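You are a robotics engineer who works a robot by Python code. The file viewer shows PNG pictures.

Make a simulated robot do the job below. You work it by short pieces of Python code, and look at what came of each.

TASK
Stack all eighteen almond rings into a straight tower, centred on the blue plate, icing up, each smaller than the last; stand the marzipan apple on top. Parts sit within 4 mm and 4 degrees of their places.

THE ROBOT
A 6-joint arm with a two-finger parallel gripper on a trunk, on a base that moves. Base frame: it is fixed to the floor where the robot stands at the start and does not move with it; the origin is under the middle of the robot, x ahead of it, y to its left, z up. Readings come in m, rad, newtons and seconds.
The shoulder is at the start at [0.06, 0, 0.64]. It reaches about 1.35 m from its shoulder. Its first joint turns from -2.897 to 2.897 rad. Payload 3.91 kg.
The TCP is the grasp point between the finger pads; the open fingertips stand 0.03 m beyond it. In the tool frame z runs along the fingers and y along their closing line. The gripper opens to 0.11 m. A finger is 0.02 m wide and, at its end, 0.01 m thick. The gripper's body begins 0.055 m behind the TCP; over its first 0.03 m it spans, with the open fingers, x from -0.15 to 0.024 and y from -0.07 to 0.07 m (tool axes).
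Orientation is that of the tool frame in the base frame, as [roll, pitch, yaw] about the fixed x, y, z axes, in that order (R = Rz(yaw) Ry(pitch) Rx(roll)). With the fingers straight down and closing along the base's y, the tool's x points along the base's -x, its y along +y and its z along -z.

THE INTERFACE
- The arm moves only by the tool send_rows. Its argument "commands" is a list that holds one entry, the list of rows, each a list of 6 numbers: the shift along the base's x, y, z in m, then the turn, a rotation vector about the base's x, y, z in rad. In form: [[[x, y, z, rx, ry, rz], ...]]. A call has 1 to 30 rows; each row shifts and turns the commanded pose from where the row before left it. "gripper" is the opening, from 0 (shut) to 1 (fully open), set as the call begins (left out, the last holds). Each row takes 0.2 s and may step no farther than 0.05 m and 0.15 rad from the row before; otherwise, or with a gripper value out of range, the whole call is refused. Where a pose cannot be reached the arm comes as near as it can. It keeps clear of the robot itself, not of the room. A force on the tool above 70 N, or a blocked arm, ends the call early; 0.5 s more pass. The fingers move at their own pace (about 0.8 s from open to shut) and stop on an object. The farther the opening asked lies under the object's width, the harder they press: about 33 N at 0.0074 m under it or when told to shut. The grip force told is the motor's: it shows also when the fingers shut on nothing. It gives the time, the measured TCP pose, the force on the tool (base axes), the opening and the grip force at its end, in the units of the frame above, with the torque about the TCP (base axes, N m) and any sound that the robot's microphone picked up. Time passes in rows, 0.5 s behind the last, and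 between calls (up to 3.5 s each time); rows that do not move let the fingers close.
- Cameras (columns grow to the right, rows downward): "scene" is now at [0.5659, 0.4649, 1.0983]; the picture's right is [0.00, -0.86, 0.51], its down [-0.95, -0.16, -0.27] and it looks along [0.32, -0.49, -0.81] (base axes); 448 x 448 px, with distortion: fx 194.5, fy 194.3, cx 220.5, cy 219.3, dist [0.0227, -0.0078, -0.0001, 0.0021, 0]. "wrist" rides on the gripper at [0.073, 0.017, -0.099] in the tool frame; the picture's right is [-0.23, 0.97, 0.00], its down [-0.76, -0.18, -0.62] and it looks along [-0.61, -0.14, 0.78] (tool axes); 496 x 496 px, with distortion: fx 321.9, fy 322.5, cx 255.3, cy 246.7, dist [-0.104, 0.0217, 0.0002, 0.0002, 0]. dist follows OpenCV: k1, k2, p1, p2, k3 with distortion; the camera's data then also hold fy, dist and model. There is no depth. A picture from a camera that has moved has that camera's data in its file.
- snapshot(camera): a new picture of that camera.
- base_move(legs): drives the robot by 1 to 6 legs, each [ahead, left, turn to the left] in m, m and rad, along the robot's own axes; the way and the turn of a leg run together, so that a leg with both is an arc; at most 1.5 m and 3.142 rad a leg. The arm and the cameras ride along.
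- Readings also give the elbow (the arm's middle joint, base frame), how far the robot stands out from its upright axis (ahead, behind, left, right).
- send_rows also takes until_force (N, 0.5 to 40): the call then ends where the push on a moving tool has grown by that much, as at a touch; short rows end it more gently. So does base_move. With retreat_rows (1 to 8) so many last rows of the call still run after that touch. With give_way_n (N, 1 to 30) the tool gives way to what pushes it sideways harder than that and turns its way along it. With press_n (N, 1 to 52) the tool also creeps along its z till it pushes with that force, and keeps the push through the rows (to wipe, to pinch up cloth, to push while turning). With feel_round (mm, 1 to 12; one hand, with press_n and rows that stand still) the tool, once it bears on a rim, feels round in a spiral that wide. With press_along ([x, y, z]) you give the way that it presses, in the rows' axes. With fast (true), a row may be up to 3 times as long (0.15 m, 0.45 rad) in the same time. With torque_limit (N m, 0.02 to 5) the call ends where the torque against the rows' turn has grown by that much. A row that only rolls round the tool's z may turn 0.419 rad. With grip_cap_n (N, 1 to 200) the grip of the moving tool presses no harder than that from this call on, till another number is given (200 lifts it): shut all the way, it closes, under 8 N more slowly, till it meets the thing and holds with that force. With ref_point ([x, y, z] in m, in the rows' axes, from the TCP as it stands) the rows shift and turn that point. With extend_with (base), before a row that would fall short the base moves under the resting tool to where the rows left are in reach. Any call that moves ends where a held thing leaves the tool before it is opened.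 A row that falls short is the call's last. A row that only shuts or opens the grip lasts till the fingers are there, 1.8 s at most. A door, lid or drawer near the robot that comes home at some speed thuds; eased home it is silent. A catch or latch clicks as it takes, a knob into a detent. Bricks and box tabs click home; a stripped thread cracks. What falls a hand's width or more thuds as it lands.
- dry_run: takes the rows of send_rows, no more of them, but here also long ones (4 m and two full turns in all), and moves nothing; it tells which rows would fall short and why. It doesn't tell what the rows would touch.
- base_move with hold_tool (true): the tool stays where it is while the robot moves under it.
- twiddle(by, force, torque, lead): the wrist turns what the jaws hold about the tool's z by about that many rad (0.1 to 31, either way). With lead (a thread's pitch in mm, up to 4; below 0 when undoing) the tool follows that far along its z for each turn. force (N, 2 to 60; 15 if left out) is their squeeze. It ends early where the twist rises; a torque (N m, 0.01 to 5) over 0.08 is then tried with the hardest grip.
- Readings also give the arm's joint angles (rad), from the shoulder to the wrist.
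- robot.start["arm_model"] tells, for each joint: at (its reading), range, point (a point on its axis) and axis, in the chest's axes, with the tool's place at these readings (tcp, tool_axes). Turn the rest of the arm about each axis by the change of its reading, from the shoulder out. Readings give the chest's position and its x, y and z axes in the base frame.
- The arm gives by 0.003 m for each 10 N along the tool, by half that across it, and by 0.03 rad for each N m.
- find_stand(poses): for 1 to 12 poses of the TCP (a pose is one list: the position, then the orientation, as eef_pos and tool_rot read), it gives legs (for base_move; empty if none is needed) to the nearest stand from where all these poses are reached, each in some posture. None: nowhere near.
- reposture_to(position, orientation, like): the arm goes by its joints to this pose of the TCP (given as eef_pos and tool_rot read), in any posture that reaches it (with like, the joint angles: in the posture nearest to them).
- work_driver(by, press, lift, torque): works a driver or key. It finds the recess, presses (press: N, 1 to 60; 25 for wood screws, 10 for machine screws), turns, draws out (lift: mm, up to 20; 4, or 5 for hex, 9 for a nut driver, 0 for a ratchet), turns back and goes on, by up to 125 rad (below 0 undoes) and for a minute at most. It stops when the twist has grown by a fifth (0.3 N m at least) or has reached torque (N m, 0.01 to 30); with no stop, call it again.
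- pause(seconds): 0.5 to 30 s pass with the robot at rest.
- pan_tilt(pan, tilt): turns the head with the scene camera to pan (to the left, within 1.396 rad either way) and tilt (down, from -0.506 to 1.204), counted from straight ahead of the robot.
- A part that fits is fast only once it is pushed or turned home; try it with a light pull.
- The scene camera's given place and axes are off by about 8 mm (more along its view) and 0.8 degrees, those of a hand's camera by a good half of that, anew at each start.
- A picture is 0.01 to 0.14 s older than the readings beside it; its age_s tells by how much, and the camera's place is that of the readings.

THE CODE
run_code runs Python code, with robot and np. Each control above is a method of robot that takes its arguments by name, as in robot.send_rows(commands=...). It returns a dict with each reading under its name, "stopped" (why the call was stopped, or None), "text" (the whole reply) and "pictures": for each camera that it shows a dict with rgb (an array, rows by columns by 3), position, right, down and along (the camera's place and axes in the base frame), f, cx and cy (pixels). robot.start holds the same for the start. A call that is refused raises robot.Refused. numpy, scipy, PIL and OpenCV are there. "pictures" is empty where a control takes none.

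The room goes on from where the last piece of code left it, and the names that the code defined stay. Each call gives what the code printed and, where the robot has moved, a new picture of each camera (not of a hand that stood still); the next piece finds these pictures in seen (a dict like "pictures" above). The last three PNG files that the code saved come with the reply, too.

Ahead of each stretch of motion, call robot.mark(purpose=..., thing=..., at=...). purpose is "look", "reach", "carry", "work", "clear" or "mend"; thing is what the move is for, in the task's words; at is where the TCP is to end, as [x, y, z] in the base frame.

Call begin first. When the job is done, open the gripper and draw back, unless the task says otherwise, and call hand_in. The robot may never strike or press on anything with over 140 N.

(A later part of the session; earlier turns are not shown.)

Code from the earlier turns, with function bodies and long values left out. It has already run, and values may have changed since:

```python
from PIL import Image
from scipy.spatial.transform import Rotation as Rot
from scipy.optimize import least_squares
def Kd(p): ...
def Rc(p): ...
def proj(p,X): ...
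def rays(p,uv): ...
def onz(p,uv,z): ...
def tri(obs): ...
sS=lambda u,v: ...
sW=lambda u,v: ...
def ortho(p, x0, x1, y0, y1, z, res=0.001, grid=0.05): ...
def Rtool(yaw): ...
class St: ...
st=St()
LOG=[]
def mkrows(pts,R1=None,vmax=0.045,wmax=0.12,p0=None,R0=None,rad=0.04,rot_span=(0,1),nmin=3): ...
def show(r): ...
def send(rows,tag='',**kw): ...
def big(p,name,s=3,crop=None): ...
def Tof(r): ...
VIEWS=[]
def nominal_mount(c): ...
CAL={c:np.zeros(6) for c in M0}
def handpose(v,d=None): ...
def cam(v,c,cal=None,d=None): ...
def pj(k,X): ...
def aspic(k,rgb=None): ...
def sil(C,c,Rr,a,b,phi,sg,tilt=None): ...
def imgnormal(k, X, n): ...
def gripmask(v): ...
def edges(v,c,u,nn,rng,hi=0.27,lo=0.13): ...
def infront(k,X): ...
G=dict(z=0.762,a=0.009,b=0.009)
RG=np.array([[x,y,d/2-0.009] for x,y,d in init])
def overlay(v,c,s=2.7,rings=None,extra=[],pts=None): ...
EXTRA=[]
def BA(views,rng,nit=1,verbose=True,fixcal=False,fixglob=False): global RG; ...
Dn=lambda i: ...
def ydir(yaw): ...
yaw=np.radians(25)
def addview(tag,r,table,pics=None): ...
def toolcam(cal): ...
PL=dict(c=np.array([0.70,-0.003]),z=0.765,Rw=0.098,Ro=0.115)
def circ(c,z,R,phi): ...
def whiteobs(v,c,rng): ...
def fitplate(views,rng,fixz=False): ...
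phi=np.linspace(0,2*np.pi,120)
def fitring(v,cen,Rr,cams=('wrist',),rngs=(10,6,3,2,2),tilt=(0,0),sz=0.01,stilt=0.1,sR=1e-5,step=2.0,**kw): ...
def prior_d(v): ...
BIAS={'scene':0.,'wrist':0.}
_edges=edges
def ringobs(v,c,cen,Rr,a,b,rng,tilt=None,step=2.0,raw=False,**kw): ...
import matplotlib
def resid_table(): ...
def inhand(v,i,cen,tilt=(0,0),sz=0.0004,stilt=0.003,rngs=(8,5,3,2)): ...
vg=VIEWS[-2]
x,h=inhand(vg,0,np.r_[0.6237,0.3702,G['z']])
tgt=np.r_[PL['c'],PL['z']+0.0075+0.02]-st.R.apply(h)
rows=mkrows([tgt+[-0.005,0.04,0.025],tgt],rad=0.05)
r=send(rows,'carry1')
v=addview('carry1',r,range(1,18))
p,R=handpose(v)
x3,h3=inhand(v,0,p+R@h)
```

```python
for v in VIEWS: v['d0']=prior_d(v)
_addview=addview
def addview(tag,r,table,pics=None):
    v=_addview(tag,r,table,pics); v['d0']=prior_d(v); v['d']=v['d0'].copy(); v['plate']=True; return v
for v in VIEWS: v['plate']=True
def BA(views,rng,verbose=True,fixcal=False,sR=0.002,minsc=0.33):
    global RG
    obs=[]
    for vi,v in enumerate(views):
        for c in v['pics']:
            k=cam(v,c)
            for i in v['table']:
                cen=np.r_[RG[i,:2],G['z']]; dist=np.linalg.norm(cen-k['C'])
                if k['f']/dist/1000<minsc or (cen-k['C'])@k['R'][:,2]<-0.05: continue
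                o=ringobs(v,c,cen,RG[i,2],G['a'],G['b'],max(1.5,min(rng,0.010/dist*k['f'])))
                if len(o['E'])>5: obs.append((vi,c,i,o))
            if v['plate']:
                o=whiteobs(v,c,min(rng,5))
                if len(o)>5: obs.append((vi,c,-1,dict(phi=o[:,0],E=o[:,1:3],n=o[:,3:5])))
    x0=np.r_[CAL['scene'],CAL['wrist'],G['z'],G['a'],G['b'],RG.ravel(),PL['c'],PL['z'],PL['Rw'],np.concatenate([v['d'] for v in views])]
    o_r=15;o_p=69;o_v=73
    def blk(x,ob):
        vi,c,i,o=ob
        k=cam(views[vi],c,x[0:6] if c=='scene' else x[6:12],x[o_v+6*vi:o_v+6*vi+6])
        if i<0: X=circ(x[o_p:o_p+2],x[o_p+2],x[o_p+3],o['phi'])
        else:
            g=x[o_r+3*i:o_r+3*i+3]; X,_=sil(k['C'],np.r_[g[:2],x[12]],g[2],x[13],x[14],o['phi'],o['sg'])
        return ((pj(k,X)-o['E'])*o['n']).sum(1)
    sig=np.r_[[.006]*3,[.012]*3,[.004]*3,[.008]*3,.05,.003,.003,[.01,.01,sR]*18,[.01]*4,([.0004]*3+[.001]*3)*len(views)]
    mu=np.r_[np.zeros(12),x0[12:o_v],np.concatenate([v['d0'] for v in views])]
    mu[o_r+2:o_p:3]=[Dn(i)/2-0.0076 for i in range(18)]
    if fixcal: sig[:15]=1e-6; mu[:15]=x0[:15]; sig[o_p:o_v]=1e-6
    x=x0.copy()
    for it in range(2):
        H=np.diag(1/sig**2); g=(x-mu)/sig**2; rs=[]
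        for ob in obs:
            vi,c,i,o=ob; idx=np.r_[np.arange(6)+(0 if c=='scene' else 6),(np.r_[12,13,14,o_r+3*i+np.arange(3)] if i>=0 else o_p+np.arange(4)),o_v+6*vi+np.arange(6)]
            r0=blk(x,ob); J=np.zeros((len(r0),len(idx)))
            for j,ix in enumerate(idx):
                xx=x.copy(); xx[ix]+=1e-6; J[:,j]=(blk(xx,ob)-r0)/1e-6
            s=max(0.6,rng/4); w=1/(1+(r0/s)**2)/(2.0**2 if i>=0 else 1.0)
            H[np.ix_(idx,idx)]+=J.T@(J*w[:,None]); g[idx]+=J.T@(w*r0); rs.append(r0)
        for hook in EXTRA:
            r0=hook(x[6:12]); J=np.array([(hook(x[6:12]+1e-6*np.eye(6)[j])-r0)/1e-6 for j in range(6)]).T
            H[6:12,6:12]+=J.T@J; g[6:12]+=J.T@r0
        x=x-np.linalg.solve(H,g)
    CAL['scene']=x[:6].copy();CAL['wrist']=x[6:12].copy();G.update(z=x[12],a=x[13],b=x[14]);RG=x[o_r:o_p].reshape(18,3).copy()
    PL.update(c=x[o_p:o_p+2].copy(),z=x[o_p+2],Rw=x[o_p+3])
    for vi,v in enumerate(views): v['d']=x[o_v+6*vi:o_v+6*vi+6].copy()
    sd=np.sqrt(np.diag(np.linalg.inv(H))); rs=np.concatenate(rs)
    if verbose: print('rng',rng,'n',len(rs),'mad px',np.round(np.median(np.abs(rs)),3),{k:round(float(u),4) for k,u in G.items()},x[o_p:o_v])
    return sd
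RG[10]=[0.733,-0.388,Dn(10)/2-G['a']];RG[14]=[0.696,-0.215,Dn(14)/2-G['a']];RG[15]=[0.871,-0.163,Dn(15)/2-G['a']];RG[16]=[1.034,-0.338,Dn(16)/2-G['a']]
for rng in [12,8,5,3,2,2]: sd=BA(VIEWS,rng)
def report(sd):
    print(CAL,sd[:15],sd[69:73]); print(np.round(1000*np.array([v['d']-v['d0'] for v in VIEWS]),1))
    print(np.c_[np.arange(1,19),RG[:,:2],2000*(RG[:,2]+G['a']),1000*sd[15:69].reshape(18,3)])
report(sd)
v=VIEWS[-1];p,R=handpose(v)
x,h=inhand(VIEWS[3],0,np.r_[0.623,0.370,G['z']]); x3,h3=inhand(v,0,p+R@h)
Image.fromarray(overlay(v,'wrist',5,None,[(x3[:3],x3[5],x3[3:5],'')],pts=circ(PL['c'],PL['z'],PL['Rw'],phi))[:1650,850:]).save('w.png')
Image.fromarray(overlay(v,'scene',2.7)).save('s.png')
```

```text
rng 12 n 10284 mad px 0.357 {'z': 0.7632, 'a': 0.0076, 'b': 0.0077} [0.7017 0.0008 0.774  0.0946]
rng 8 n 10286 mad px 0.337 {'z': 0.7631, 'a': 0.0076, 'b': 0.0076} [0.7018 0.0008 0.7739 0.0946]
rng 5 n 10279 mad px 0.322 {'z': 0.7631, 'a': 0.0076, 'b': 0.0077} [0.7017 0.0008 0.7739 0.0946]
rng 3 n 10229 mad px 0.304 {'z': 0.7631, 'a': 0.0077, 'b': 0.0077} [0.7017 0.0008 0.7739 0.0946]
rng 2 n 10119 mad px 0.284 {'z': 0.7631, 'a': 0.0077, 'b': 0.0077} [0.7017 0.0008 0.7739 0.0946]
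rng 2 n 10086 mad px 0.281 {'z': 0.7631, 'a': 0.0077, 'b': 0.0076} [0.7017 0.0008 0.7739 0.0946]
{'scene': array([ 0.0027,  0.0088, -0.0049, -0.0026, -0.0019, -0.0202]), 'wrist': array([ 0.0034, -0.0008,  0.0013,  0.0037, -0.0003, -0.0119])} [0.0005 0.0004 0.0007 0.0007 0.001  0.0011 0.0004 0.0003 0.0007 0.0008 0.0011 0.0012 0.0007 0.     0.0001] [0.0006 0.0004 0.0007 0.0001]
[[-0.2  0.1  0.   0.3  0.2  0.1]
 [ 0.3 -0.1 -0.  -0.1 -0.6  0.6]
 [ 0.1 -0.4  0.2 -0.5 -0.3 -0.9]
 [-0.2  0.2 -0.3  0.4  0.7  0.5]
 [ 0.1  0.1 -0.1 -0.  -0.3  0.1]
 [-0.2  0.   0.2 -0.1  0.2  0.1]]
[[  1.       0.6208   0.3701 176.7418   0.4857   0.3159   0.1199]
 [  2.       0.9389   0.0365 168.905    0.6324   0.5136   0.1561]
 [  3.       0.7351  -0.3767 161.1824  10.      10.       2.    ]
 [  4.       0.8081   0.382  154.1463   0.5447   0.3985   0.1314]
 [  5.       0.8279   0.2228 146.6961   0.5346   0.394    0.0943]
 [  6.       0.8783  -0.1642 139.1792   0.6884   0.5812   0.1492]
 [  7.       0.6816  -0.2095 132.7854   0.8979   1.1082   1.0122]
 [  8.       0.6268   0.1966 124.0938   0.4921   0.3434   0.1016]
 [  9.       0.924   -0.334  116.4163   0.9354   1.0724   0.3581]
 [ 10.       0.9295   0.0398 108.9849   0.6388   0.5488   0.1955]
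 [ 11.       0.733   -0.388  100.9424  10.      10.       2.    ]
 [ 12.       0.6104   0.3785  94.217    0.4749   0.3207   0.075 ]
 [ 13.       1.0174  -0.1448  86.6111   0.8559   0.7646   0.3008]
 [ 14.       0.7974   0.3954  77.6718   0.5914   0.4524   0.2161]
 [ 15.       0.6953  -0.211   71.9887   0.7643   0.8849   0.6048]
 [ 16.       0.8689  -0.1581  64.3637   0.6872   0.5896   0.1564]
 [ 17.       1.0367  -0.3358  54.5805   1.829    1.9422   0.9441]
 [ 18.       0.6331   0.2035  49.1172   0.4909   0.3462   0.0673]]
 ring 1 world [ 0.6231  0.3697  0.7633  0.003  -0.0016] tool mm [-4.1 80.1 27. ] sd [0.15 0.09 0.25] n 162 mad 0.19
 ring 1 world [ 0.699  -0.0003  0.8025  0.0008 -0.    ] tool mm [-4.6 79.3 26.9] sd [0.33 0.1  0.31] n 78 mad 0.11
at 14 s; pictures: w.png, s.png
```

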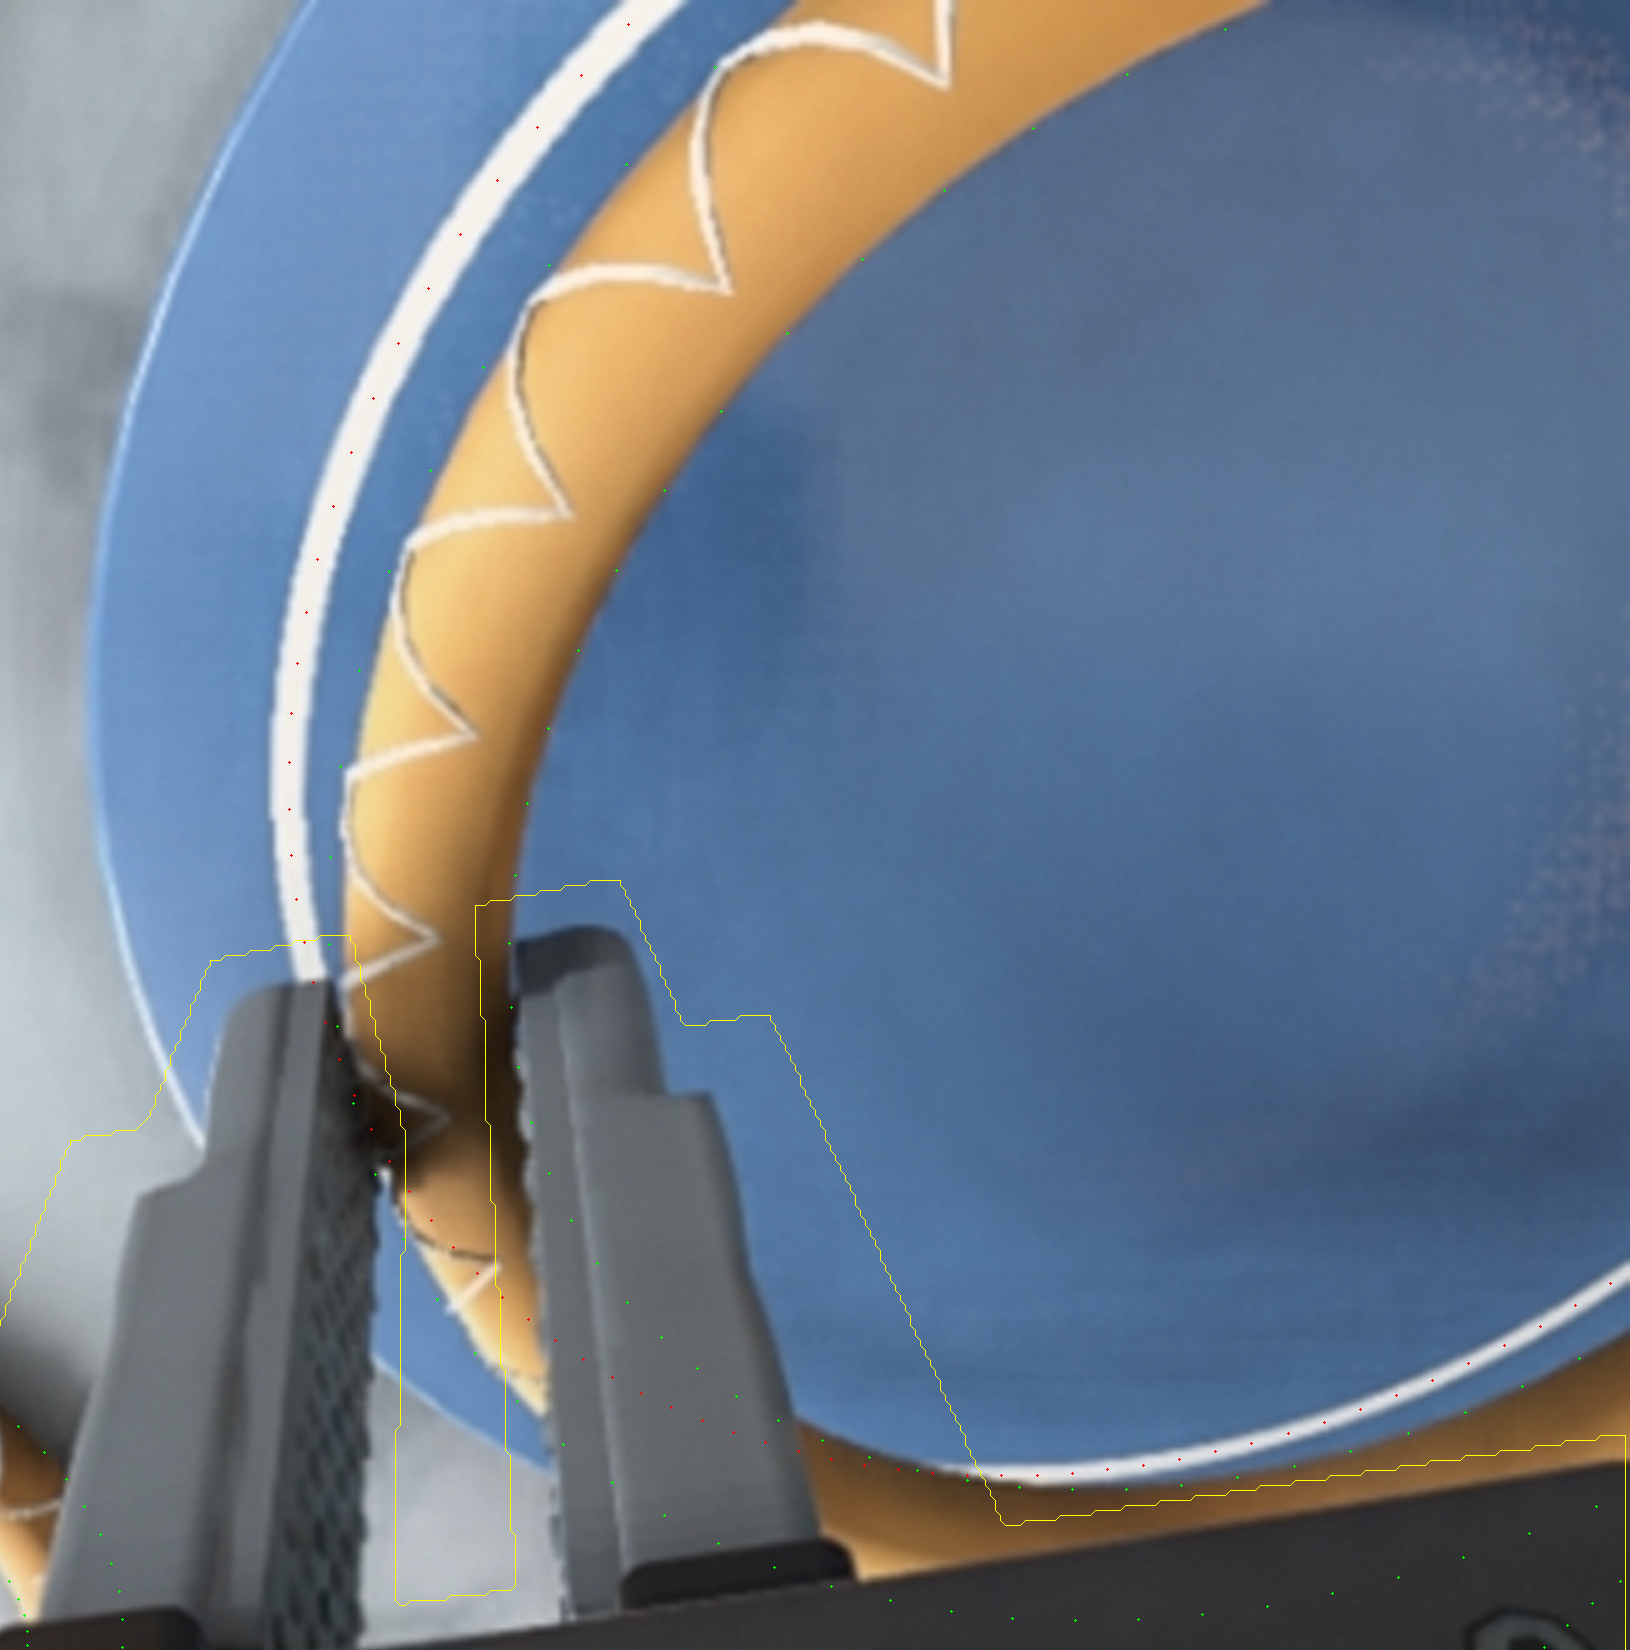

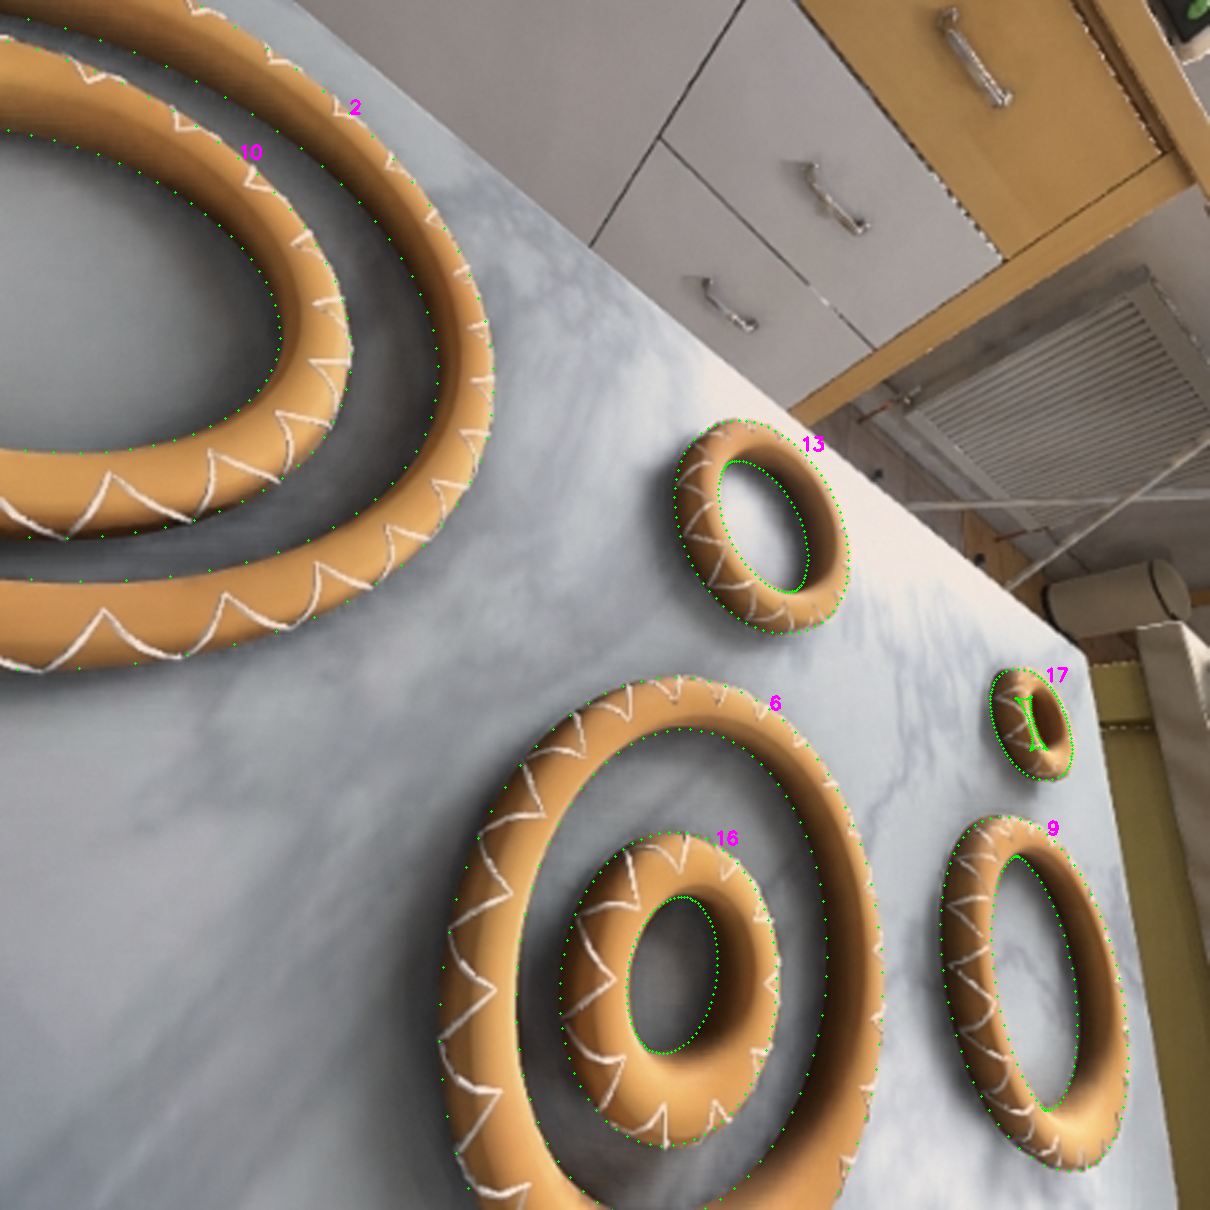

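```python
PROF=np.zeros(2)  # cos4, sin3 terms of the support function
def sil(C,c,Rr,a,b,phi,sg,tilt=None):
    B=np.eye(3) if tilt is None else Rot.from_rotvec([tilt[0],tilt[1],0]).as_matrix()
    e=np.c_[np.cos(phi),np.sin(phi),0*phi]@B.T; zz=B[:,2]
    d=c+Rr*e-C; A=(d*e).sum(1); Bz=d@zz; L=np.hypot(A,Bz); t0=np.arctan2(Bz,A)
    h0=(a+b)/2-PROF[0]; h2=(a-b)/2
    hf=lambda t:h0+h2*np.cos(2*t)+PROF[0]*np.cos(4*t)+PROF[1]*(np.sin(3*t)+np.sin(t))
    th=t0+sg*np.arccos(np.clip(-h0/L,-1,1))
    for _ in range(2): th=t0+sg*np.arccos(np.clip(-hf(th)/L,-1,1))
    h=hf(th); hp=-2*h2*np.sin(2*th)-4*PROF[0]*np.sin(4*th)+PROF[1]*(3*np.cos(3*th)+np.cos(th))
    co,si=np.cos(th),np.sin(th)
    X=c+(Rr+h*co-hp*si)[:,None]*e+(h*si+hp*co)[:,None]*zz
    return X,co[:,None]*e+si[:,None]*zz
_e0=_edges
def edges(v,c,u,nn,rng,hi=0.2,lo=0.11): return _e0(v,c,u,nn,rng,hi,lo)
def fitprof():
    A=[]
    for v in VIEWS:
      for c in v['pics']:
        for i in v['table']:
            o=ringobs(v,c,np.r_[RG[i,:2],G['z']],RG[i,2],G['a'],G['b'],3.5)
            A.append(np.c_[o['th'],o['sc'],o['res'],np.full(len(o['sc']),c=='wrist')])
    A=np.concatenate(A); A=A[A[:,1]>0.5]; t,s=A[:,0],A[:,1]
    J=np.c_[s,s*np.cos(2*t),s*np.cos(4*t),s*(np.sin(3*t)+np.sin(t)),s*np.sin(t),s*np.cos(t),1-A[:,3],A[:,3]]
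    sol=least_squares(lambda x:J@x-A[:,2],np.zeros(8),loss='cauchy',f_scale=0.5); x=sol.x
    print(x,len(A),np.median(np.abs(sol.fun)))
    G['a']+=(x[0]+x[1]+x[2])/1000; G['b']+=(x[0]-x[1]+x[2])/1000; PROF[0]+=x[2]/1000; PROF[1]+=x[3]/1000; G['z']+=x[4]/1000
    BIAS['scene']+=x[6];BIAS['wrist']+=x[7]
for it in range(4):
    fitprof(); sd=BA(VIEWS,3)
print(G,PROF,BIAS); report(sd); resid_table()
v=VIEWS[-1];p,R=handpose(v)
x,h=inhand(VIEWS[3],0,np.r_[0.623,0.370,G['z']]); x3,h3=inhand(v,0,p+R@h)
```

```text
[-0.2024  0.5215 -0.4088 -0.0209  0.1495  0.0347 -0.0223 -0.0767] 11301 0.29700832033091207
rng 3 n 12143 mad px 0.268 {'z': 0.7633, 'a': 0.0076, 'b': 0.0065} [0.7017 0.0009 0.774  0.0946]
[-0.0041  0.06   -0.0513 -0.0475  0.1176  0.0166 -0.0298 -0.0263] 11264 0.27590913331982136
rng 3 n 12133 mad px 0.261 {'z': 0.7634, 'a': 0.0076, 'b': 0.0064} [0.7017 0.0008 0.774  0.0946]
[ 0.0069  0.0166 -0.0124 -0.0402  0.094   0.0157 -0.0125 -0.0094] 11229 0.27105029053961427
rng 3 n 12131 mad px 0.259 {'z': 0.7635, 'a': 0.0076, 'b': 0.0064} [0.7017 0.0008 0.774  0.0946]
[ 0.0007  0.0082 -0.0052 -0.0306  0.0722  0.0141  0.0016  0.0062] 11249 0.2709020202811346
rng 3 n 12131 mad px 0.258 {'z': 0.7636, 'a': 0.0076, 'b': 0.0063} [0.7017 0.0008 0.774  0.0946]
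{'z': np.float64(0.7635990695639354), 'a': np.float64(0.007637537245161319), 'b': np.float64(0.006346258325827702)} [-0.0005 -0.0001] {'scene': np.float64(-0.06300631005277389), 'wrist': np.float64(-0.10613251963477778)}
{'scene': array([ 0.0027,  0.0089, -0.0049, -0.0019, -0.0025, -0.0201]), 'wrist': array([ 0.0036, -0.0008,  0.0013,  0.0043, -0.001 , -0.0119])} [0.0005 0.0003 0.0007 0.0006 0.0009 0.0011 0.0004 0.0003 0.0007 0.0007 0.0009 0.0011 0.0007 0.     0.0001] [0.0006 0.0004 0.0007 0.0001]
[[-0.2  0.1 -0.1  0.6  0.4  0. ]
 [ 0.2  0.  -0.2 -0.3 -0.8  0.5]
 [ 0.2 -0.4  0.2 -0.5 -0.3 -0.9]
 [-0.1  0.2 -0.2  0.   0.5  0.3]
 [ 0.1  0.1 -0.   0.1 -0.3  0.4]
 [-0.2  0.   0.3  0.1  0.2  0.1]]
[[  1.       0.621    0.37   176.4225   0.479    0.3066   0.1088]
 [  2.       0.939    0.0366 168.8562   0.6179   0.4949   0.1412]
 [  3.       0.7351  -0.3767 161.0151  10.      10.       2.    ]
 [  4.       0.8084   0.3821 154.0582   0.5326   0.3804   0.119 ]
 [  5.       0.828    0.2229 146.6814   0.5255   0.3788   0.0858]
 [  6.       0.8785  -0.1642 138.9484   0.6742   0.5512   0.1221]
 [  7.       0.6815  -0.2096 132.7162   0.8597   1.0115   0.9274]
 [  8.       0.627    0.1964 124.0829   0.4865   0.3336   0.0895]
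 [  9.       0.9243  -0.3339 116.0411   0.8912   0.9752   0.2973]
 [ 10.       0.9297   0.0398 108.7648   0.6229   0.5152   0.1636]
 [ 11.       0.733   -0.388  100.7751  10.      10.       2.    ]
 [ 12.       0.6105   0.3785  94.2544   0.4714   0.3117   0.0668]
 [ 13.       1.0176  -0.1448  86.2279   0.8004   0.7089   0.2318]
 [ 14.       0.7976   0.3948  78.0205   0.5627   0.4112   0.1798]
 [ 15.       0.6954  -0.2113  71.8056   0.7513   0.8451   0.591 ]
 [ 16.       0.869   -0.1585  63.9705   0.6724   0.5628   0.1266]
 [ 17.       1.037   -0.336   55.4793   1.4297   1.5833   0.6952]
 [ 18.       0.6335   0.203   48.8768   0.486    0.3345   0.0563]]
scene
(0, 0.6) 0:-0.28 20:-0.28 40:-0.54 60:-0.71 80:-0.61 100:-1.14 120:-0.56 140:+0.32 160:+0.69 180:+0.53 200:+0.12 220:-0.17 240:-0.35 260:+0.37  300:-0.31 320:-0.22 340:-0.15
(0.6, 1) 0:+0.04 20:-0.27 40:-0.34 60:-0.31 80:-0.45  120:+0.02 140:+0.37 160:+0.52 180:+0.40 200:+0.13 220:-0.21 240:-0.16 260:-0.22 280:-0.28 300:-0.01 320:+0.00 340:+0.09
(1, 1.6) 0:-0.08 20:-0.17 40:-0.08 60:+0.10 80:+0.22 100:+0.34 120:+0.07 140:-0.29 160:+0.06 180:+0.00 200:-0.11 220:-0.16 240:+0.09 260:-0.09 280:-0.19 300:+0.38 320:+0.05 340:+0.28
(1.6, 2.4) 0:-0.45 20:-0.18 40:+0.07 60:+0.47    140:+0.62 160:-0.01 180:+0.00 200:+0.15 220:-0.14 240:+0.30     340:+0.23
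(2.4, 9) 0:-0.58 20:-0.56  60:+0.65     160:-0.27 180:-0.53 200:+0.26 220:+0.09      340:+0.32
wrist
(0, 0.6) 0:-0.15      120:-0.58 140:+0.02 160:+0.83 180:+0.67 200:+0.14 220:-0.13    300:-0.19 320:-0.11 340:-0.05
(0.6, 1) 0:-0.36 20:-0.10 40:-0.41 60:-1.14   120:-0.57 140:+0.40 160:+0.30 180:+0.52 200:+0.11 220:-0.11 240:-0.23   300:-0.18 320:+0.26 340:+0.33
(1, 1.6) 0:-0.33 20:-0.19 40:-0.06 60:-1.14   120:-0.32 140:-0.18 160:+0.30 180:+0.25 200:-0.06 220:-0.17 240:-0.12   300:+0.04 320:+0.14 340:+0.30
(1.6, 2.4) 0:-0.31 20:-0.21 40:+0.04 60:+0.09     160:+0.19 180:-0.07 200:-0.05 220:-0.10      340:+0.22
(2.4, 9) 0:-0.25 20:+0.02      140:+0.32 160:+0.07 180:-0.32 200:-0.12 220:+0.19      340:+0.64
 ring 1 world [ 0.6232  0.3696  0.7638  0.0018 -0.0028] tool mm [-4.1 80.1 26.7] sd [0.15 0.07 0.23] n 180 mad 0.18
 ring 1 world [ 0.6991 -0.0003  0.8029  0.     -0.0005] tool mm [-4.7 79.2 26.6] sd [0.39 0.11 0.33] n 69 mad 0.15
at 14 s; pictures: none, as the robot has not moved
```

```python
for row in [60,110,150]:
    for vv in VIEWS[3:6]:
        q=vv['q']['wrist'][row]; 
        xs=np.where(q[225:360]>0.15)[0]+225
        print(vv['tag'],row,xs[:1],[xs[j] for j in range(len(xs)-1) if xs[j+1]-xs[j]>6][:1] or xs[-1:])
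v=VIEWS[-1];p,R=handpose(v)
o=ringobs(v,'wrist',p+R@h,RG[0,2],G['a'],G['b'],5,step=1.0)
print(np.c_[np.degrees(o['th']),o['E'],o['res']][::4])
o=ringobs(VIEWS[3],'wrist',x[:3],RG[0,2],G['a'],G['b'],5,step=1.0)
print(np.c_[np.degrees(o['th']),o['E'],o['res']][::5])
```

```text
grip1 60 [278] [333]
lift1 60 [225] [np.int64(249)]
carry1 60 [278] [332]
grip1 110 [252] [296]
lift1 110 [225] [np.int64(245)]
carry1 110 [253] [294]
grip1 150 [242] [np.int64(245)]
lift1 150 [242] [np.int64(245)]
carry1 150 [244] [np.int64(244)]
[[  -6.5677  276.1146   60.7933   -1.1226]
 [-135.5526  372.7314  296.3765   -1.0996]
 [-134.3251  380.1505  297.2298   -1.3235]
 [-133.1965  387.6929  297.5683   -1.3815]
 [-132.1631  395.3231  297.3648   -1.2445]
 [-131.2211  403.0098  296.6919   -0.9821]
 [-130.3666  410.7358  295.6285   -0.6691]
 [-129.4164  420.4951  294.1633   -0.6211]
 [-128.4402  432.251   291.5335   -0.3858]
 [-126.8947  458.0136  283.7941   -0.4637]
 [-126.4272  469.9262  279.0525   -0.5483]
 [-126.1975  477.8702  275.5207   -0.6702]
 [-125.973   489.6453  269.4361   -0.6979]
 [ 166.1887  330.5967   62.5996   -0.3026]
 [ 166.7777  302.0056   98.6423   -0.6447]
 [ 168.0936  289.1095  121.2154   -0.9698]
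 [ 169.2827  282.9451  135.1167   -1.1261]
 [ 170.4348  278.9414  145.9679   -1.3199]
 [ 172.4909  274.7379  161.753    -1.3743]
 [ 174.9256  272.1933  176.6968   -1.5378]]
[[  -6.4213  320.2234   10.8348   -3.4404]
 [  -6.7698  302.4292   25.5769   -0.7984]
 [  -6.8315  287.9432   42.6147   -0.4029]
 [  -6.5268  274.4034   64.5551   -1.6675]
 [  -5.8094  261.2446   85.3204   -0.2876]
 [  -4.4537  251.3045  110.5128   -1.1283]
 [  -2.8523  244.2581  131.1823   -0.5645]
 [  -1.2147  240.4529  148.0504   -0.4064]
 [   1.1009  239.6855  167.7107   -2.0161]
 [   3.7761  236.8957  186.2339    0.4472]
 [  21.508   261.4869  263.6052    0.1254]
 [  24.5809  268.6744  272.5356   -0.243 ]
 [-135.2352  374.5512  296.2753   -0.8036]
 [-133.7451  383.8744  296.7763   -0.6846]
 [-132.4069  393.3308  296.6699   -0.5014]
 [-131.2131  402.9063  296.1885   -0.48  ]
 [-130.1565  412.5489  294.8819   -0.1641]
 [-129.2299  422.319   293.4486   -0.2539]
 [-128.4269  432.1119  291.2573   -0.1103]
 [-127.7417  442.0166  288.8155   -0.2526]
 [-127.1691  451.9461  285.8015   -0.3539]
 [-126.7047  461.832   282.115    -0.3062]
 [-126.3448  471.825   278.1937   -0.5831]
 [-126.0866  481.5771  273.3      -0.3811]
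 [ 170.7455  410.6985    5.3523   -0.494 ]
 [ 169.2716  393.7393   13.9675   -0.3051]
 [ 168.0764  377.1933   23.6853   -0.4246]
 [ 167.1634  361.5519   34.8248   -0.3127]
 [ 166.5339  346.7908   46.8752   -0.3709]
 [ 166.1885  333.2722   59.8749   -0.2906]
 [ 166.1274  320.9484   73.4174   -0.3364]
 [ 166.3505  309.97     87.3602   -0.4172]
 [ 166.8579  300.4437  101.5325   -0.4706]
 [ 167.6492  292.528   115.802    -0.3455]
 [ 168.7234  285.9464  129.8345   -0.3492]
 [ 170.078   280.624   143.4944   -0.5052]
 [ 171.7085  276.6029  156.716    -0.6949]
 [ 173.6069  274.5582  169.5276   -0.1539]]
at 14 s; pictures: none, as the robot has not moved
```

```python
def held_world(v,h):
    p,R=handpose(v); return p+R@h
def lower(v,h,zc,tag,over=0.003,uf=3.0):
    w=held_world(v,h); d=np.r_[PL['c']-w[:2],zc-w[2]]
    dz=-d[2]; n1=max(2,int(np.ceil((dz-0.002)/0.005)))
    rows=np.zeros((n1+int(round((0.002+over)/0.00125)),6))
    rows[:n1,2]=-(dz-0.002)/n1; rows[n1:,2]=-0.00125
    k=max(1,n1-1); rows[:k,:2]=d[:2]/k
    print(' lower by',np.round(d*1000,1))
    return send(rows,tag,until_force=uf)
r=lower(v,h,PL['z']+G['b'],'set1')
print(r['text'])
v=addview('set1',r,range(1,18))
print(held_world(v,h),PL)
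sd=BA(VIEWS,3); print(held_world(v,h)); print(fitplate([v],3,fixz=True))
big(v['pics']['wrist'],'w.png',2.5)
```

```text
lower by [  3.5   0.6 -22.5]
{'time': 15.9, 'eef_pos': [0.7314, -0.0728, 0.8066], 'tool_rot': [-3.141, -0.001, -2.705], 'force': [-0.1, 0.4, 0.4], 'wrist_torque': [-0.04, -0.06, -0.01], 'gripper_width': 0.0154, 'finger_force': 19.2, 'stopped': "stopped in row 9: the force on the tool changed by as much as was asked; the commanded pose now lies on the row's line, as far along as the tool got"}
  | stopped in row 9: the force on the tool changed by as much as was asked; the commanded pose now lies on the row's line, as far along as the tool got
time: 15.9
eef_pos: [0.7314, -0.0728, 0.8066]
tool_rot: [-3.141, -0.001, -2.705]
force: [-0.1, 0.4, 0.4]
wrist_torque: [-0.04, -0.06, -0.01]
gripper_width: 0.0154
finger_force: 19.2
joint angles: [0.106, 0.195, 0.0, 1.829, -0.002, 1.115, -0.543]
elbow: [0.2183, -0.0167, 1.2144]
joints allow a turn about the tool's z of: [3.491, -2.443]
robot x, y, heading: [0.002, 0.0001, -0.002]
stands out: [0.897, 0.305, 0.305, 0.305]
chest position: [0.0626, 0.0001, 0.6383]
chest axes: [[1.0, 0.0, -0.0039], [0.0, 1.0, 0.0003], [0.0039, -0.0003, 1.0]]
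head pan, tilt: [-0.539, -0.323]
stopped in row 9: the force on the tool changed by as much as was asked; the commanded pose now lies on the row's line, as far along as the tool got
[0.7017 0.0014 0.78  ] {'c': array([0.7017, 0.0008]), 'z': np.float64(0.7740299019558419), 'Rw': np.float64(0.0946206680160484), 'Ro': 0.115}
rng 3 n 13636 mad px 0.262 {'z': 0.7636, 'a': 0.0076, 'b': 0.0064} [0.7015 0.0007 0.774  0.0946]
[0.702  0.0016 0.7799]
(array([0.7016, 0.0007, 0.774 , 0.0946]), [34], np.float64(0.055959705832903744))
at 16 s; pictures: scene, wrist, w.png
```

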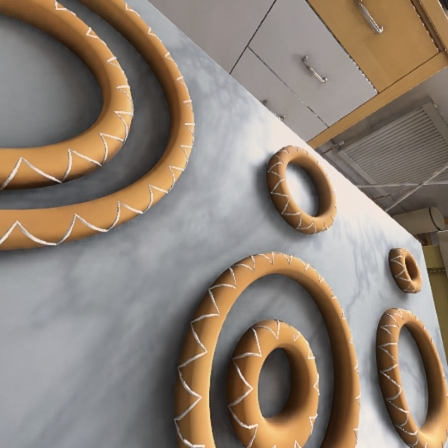

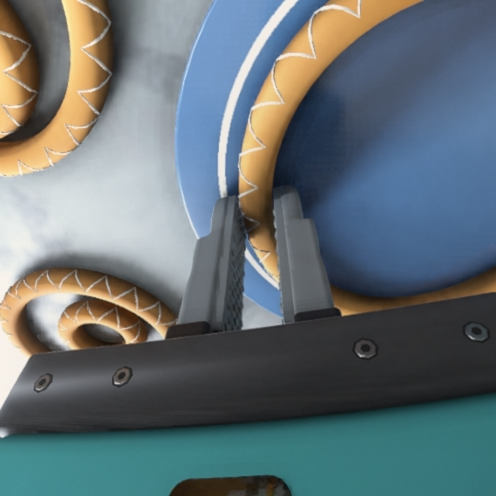

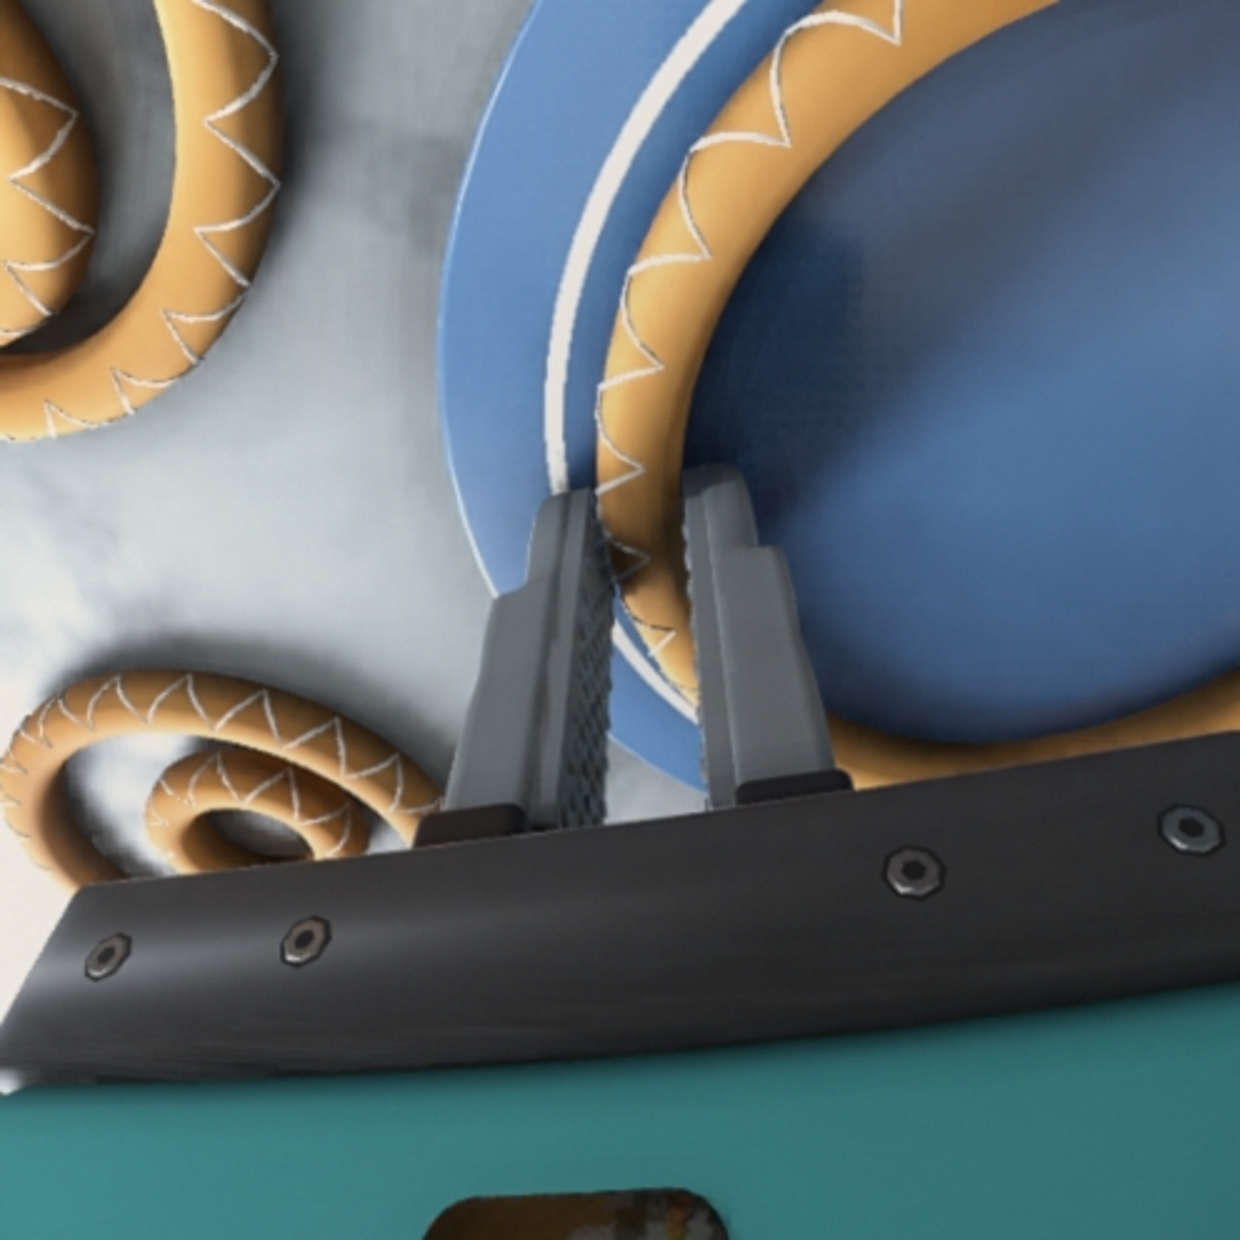

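```python
import re
def send(rows,tag='',quiet=False,**kw):
    rows=np.array(rows,float)
    for i in range(0,len(rows),30):
        ch=rows[i:i+30]
        r=robot.send_rows(commands=[ch.tolist()],**kw)
        st.last=r; LOG.append((tag,r))
        if r['stopped']:
            m=re.search(r'row (\d+)',r['stopped'])
            if m and "row's line" in r['stopped']:
                j=int(m.group(1))-1; a=st.p+ch[:j,:3].sum(0); dv=ch[j,:3]/np.linalg.norm(ch[j,:3])
                st.p=a+dv*((np.array(r['eef_pos'])-a)@dv)
                for q in ch[:j]: st.R=Rot.from_rotvec(q[3:])*st.R
            else:
                st.p=np.array(r['eef_pos']); st.R=Rot.from_euler('xyz',r['tool_rot'])
            break
        st.p=st.p+ch[:,:3].sum(0)
        for q in ch: st.R=Rot.from_rotvec(q[3:])*st.R
    print(f"{tag}: t={r['time']} pos={r['eef_pos']} F={r['force']} w={r['gripper_width']} gf={r['finger_force']} cmd-meas={np.round((st.p-r['eef_pos'])*1000,1)}", (r['stopped'] or '')[:70])
    for line in r['text'].split('\n'):
        if any(w in line for w in ['sound','short','heard','left the','thud','click','crack']): print('  |',line)
    return r
# commanded pose after the stop: on the row's line
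st.p=np.r_[VIEWS[5]['cmd'][0][:2]+np.array([0.0035,0.0006]),0.8066]
TOWER=[held_world(VIEWS[-1],h)]
LEFT=list(range(1,18))
def clearance(i,yaw,side,w):
    # side=+1: ring centre at tool +y ; 0: grip across the outside
    yd=ydir(yaw)[:2]; xd=np.array([np.cos(yaw),np.sin(yaw)])
    g=RG[i,:2]-side*RG[i,2]*yd
    P=np.array([g+s*(w/2+t)*yd+u*xd for s in(-1,1) for t in (0,0.005,0.0105) for u in (-.01,-.005,0,.005,.01)])
    cl=[np.min(np.abs(np.linalg.norm(P-RG[j,:2],axis=1)-RG[j,2])-G['a']) for j in LEFT if j!=i]
    cl.append(np.min(np.linalg.norm(P-PL['c'],axis=1))-PL['Ro'])
    own=np.min(np.abs(np.linalg.norm(P-RG[i,:2],axis=1)-RG[i,2])-G['a'])
    return round(min(cl)*1000,1),round(own*1000,1),np.round(g,3)
for y in (0,15,25,35): print(y,clearance(1,np.radians(y),1,0.027))
ZT=G['z']-G['b']; ZG=ZT+0.0025+0.03
def gpos(i,yaw,side): return np.r_[RG[i,:2],ZG]-side*RG[i,2]*ydir(yaw)
def release(i,wopen):
    robot.mark(purpose='clear',thing=f'almond ring {i+1}',at=(st.p+[0,0,0.03]).tolist())
    r=send([[0]*6],f'open{i+1}',gripper=wopen/0.11)
    return addview(f'open{i+1}',r,LEFT)
vo=release(0,0.027)
g=gpos(1,yaw,1)
rows=mkrows([st.p+[0,0,0.045],g+[0,0,0.06],g+[0,0,0.026]],rad=[0.03,0.03])
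robot.mark(purpose='reach',thing='almond ring 2',at=g.tolist())
r=send(rows,'in2')
v=addview('in2',r,LEFT)
sd=BA(VIEWS,3); print(RG[1],RG[9])
Image.fromarray(overlay(v,'wrist',2.5,LEFT,[(TOWER[0],RG[0,2],None,'')],pts=circ(PL['c'],PL['z'],PL['Rw'],phi))).save('w.png')
big(vo['pics']['wrist'],'o.png',2)
```

```text
0 (np.float64(1.6), np.float64(5.1), array([ 0.939, -0.04 ]))
15 (np.float64(4.0), np.float64(5.1), array([ 0.959, -0.038]))
25 (np.float64(5.3), np.float64(5.1), array([ 0.971, -0.033]))
35 (np.float64(6.4), np.float64(5.1), array([ 0.983, -0.027]))
open1: t=16.5 pos=[0.7311, -0.0738, 0.8052] F=[-0.5, 0.3, 1.8] w=0.0273 gf=0.1 cmd-meas=[1.4 2.3 1.4] 
in2: t=19.1 pos=[0.9722, -0.0332, 0.8161] F=[0.0, -0.4, -0.2] w=0.0273 gf=0.1 cmd-meas=[-0.9 -0.1 -0.3] 
rng 3 n 16112 mad px 0.266 {'z': 0.7637, 'a': 0.0076, 'b': 0.0064} [0.7016 0.0006 0.774  0.0947]
[0.9388 0.0364 0.077 ] [0.9294 0.0398 0.047 ]
at 19 s; pictures: scene, wrist, w.png, o.png
```

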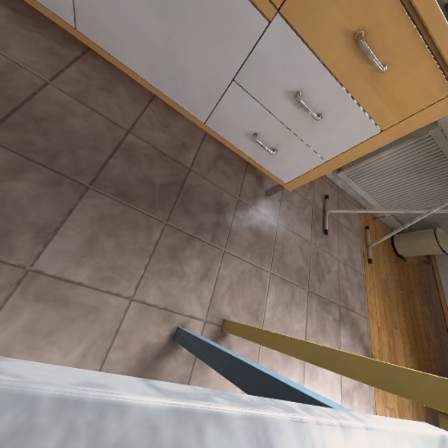

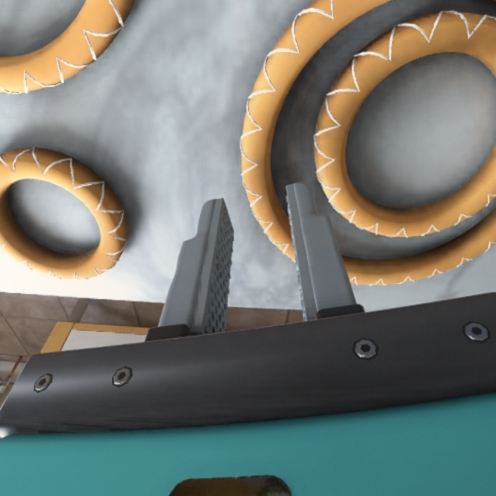

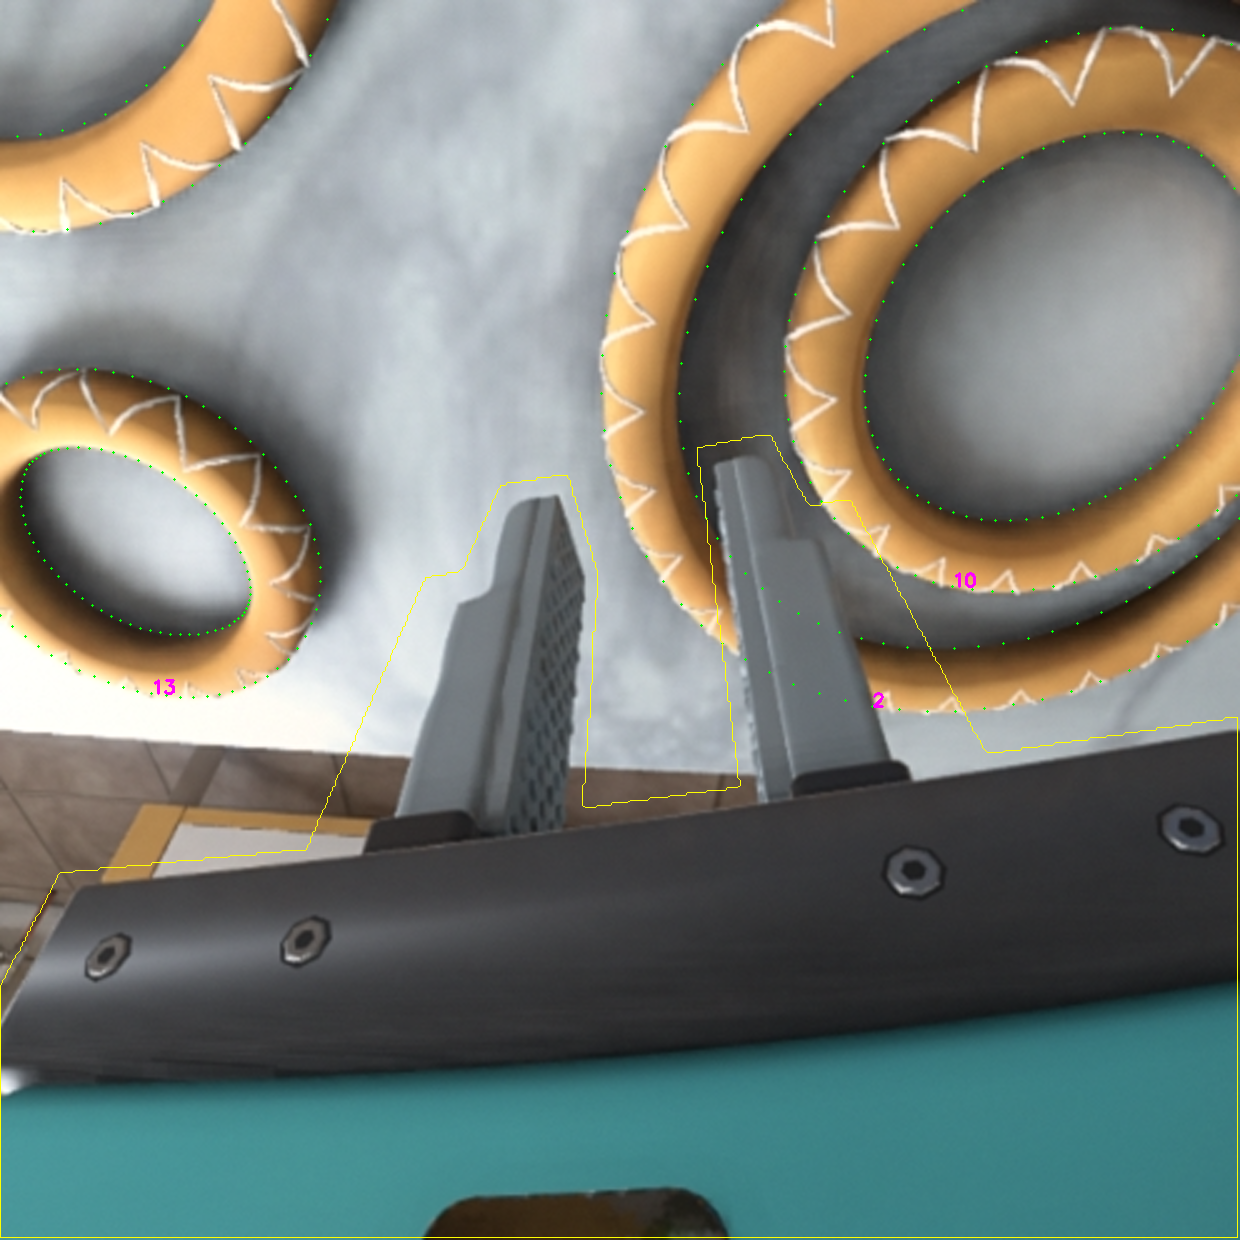

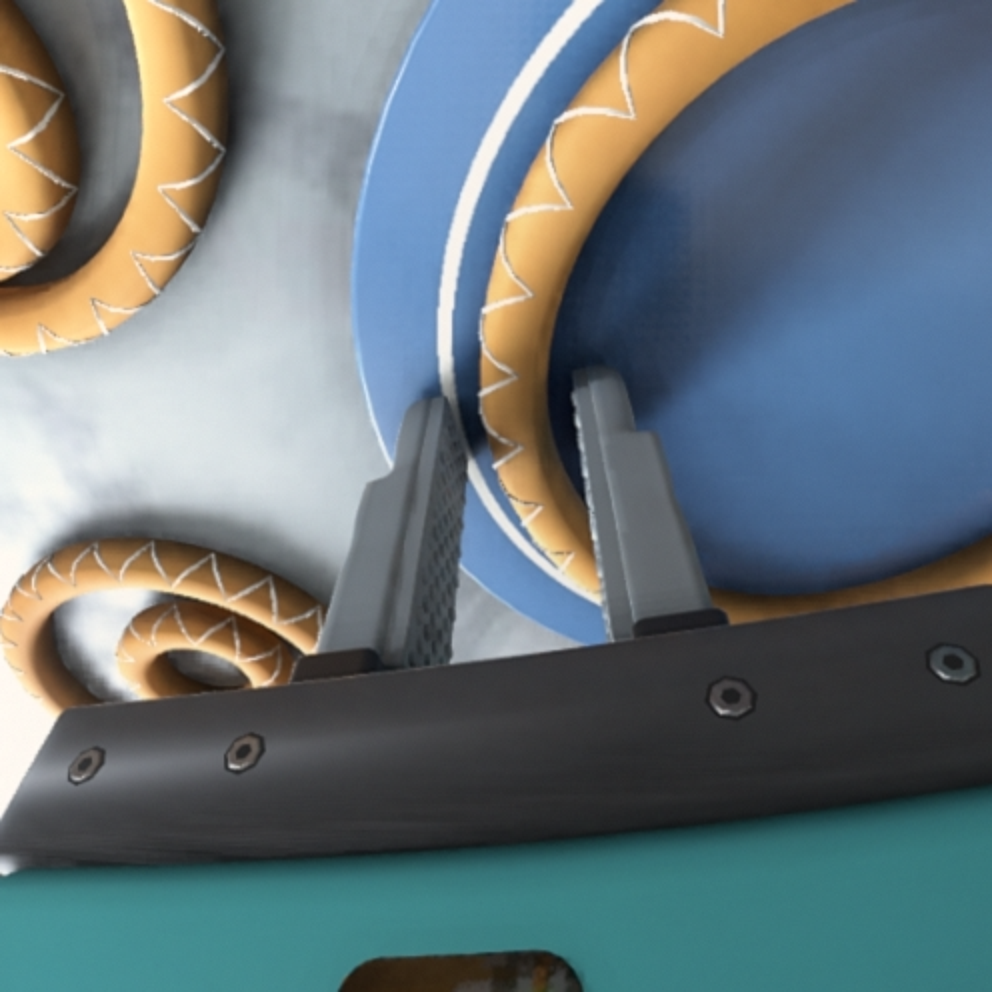

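```python
print([l for t,rr in LOG if t=='open1' for l in rr['text'].split('\n') if 'force' in l or 'torque' in l])
for vv in VIEWS: print(vv['tag'],handpose(vv)[0],np.round((Rot.from_matrix(handpose(vv)[1])*vv['cmd'][1].inv()).as_rotvec()*1000,1),vv['r']['force'],vv['r']['wrist_torque'])
x,hh=inhand(vo,0,TOWER[0])
print(ZT,ZG)
```

```text
['force: [-0.5, 0.3, 1.8]', 'mean force: [0.14, -0.23, 0.47]', 'wrist_torque: [-0.02, 0.02, -0.01]', 'finger_force: 0.1']
start [0.4251 0.5103 1.0441] [  -1.2    1.4 -244.4] [0.5, 0.4, -0.6] [-0.01, 0.02, 0.0]
in1a [0.5397 0.3986 0.951 ] [ 3.2 -4.1  3.4] [0.2, -0.3, 1.0] [0.0, 0.04, -0.01]
in1b [0.6562 0.2956 0.8243] [-1.1 -2.4  0.2] [0.8, 0.1, 0.5] [-0.03, 0.01, -0.01]
grip1 [0.6534 0.2954 0.7906] [-2.4  1.8  1.8] [0.3, 0.4, 1.3] [-0.05, -0.04, -0.04]
lift1 [0.6573 0.2715 0.852 ] [-5.   1.4  1.2] [0.0, -0.2, -1.0] [-0.06, -0.03, 0.01]
carry1 [ 0.7283 -0.0742  0.8297] [-3.1  1.4  1.1] [0.8, 0.4, -0.9] [-0.03, -0.06, 0.0]
set1 [ 0.7324 -0.0727  0.8067] [-2.7  1.5  1. ] [-0.1, 0.4, 0.4] [-0.04, -0.06, -0.01]
open1 [ 0.7318 -0.0731  0.8065] [-1.5  3.   1.2] [-0.5, 0.3, 1.8] [-0.02, 0.02, -0.01]
in2 [ 0.9709 -0.034   0.8162] [ 0.6 -0.6  0.4] [0.0, -0.4, -0.2] [0.02, -0.01, -0.02]
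 ring 1 world [0.7015 0.0019 0.7799 0.0002 0.0004] tool mm [-4.4 80.8 26.6] sd [0.3  0.12 0.35] n 32 mad 0.21
0.7572727606275199 0.7897727606275199
at 19 s; pictures: none, as the robot has not moved
```

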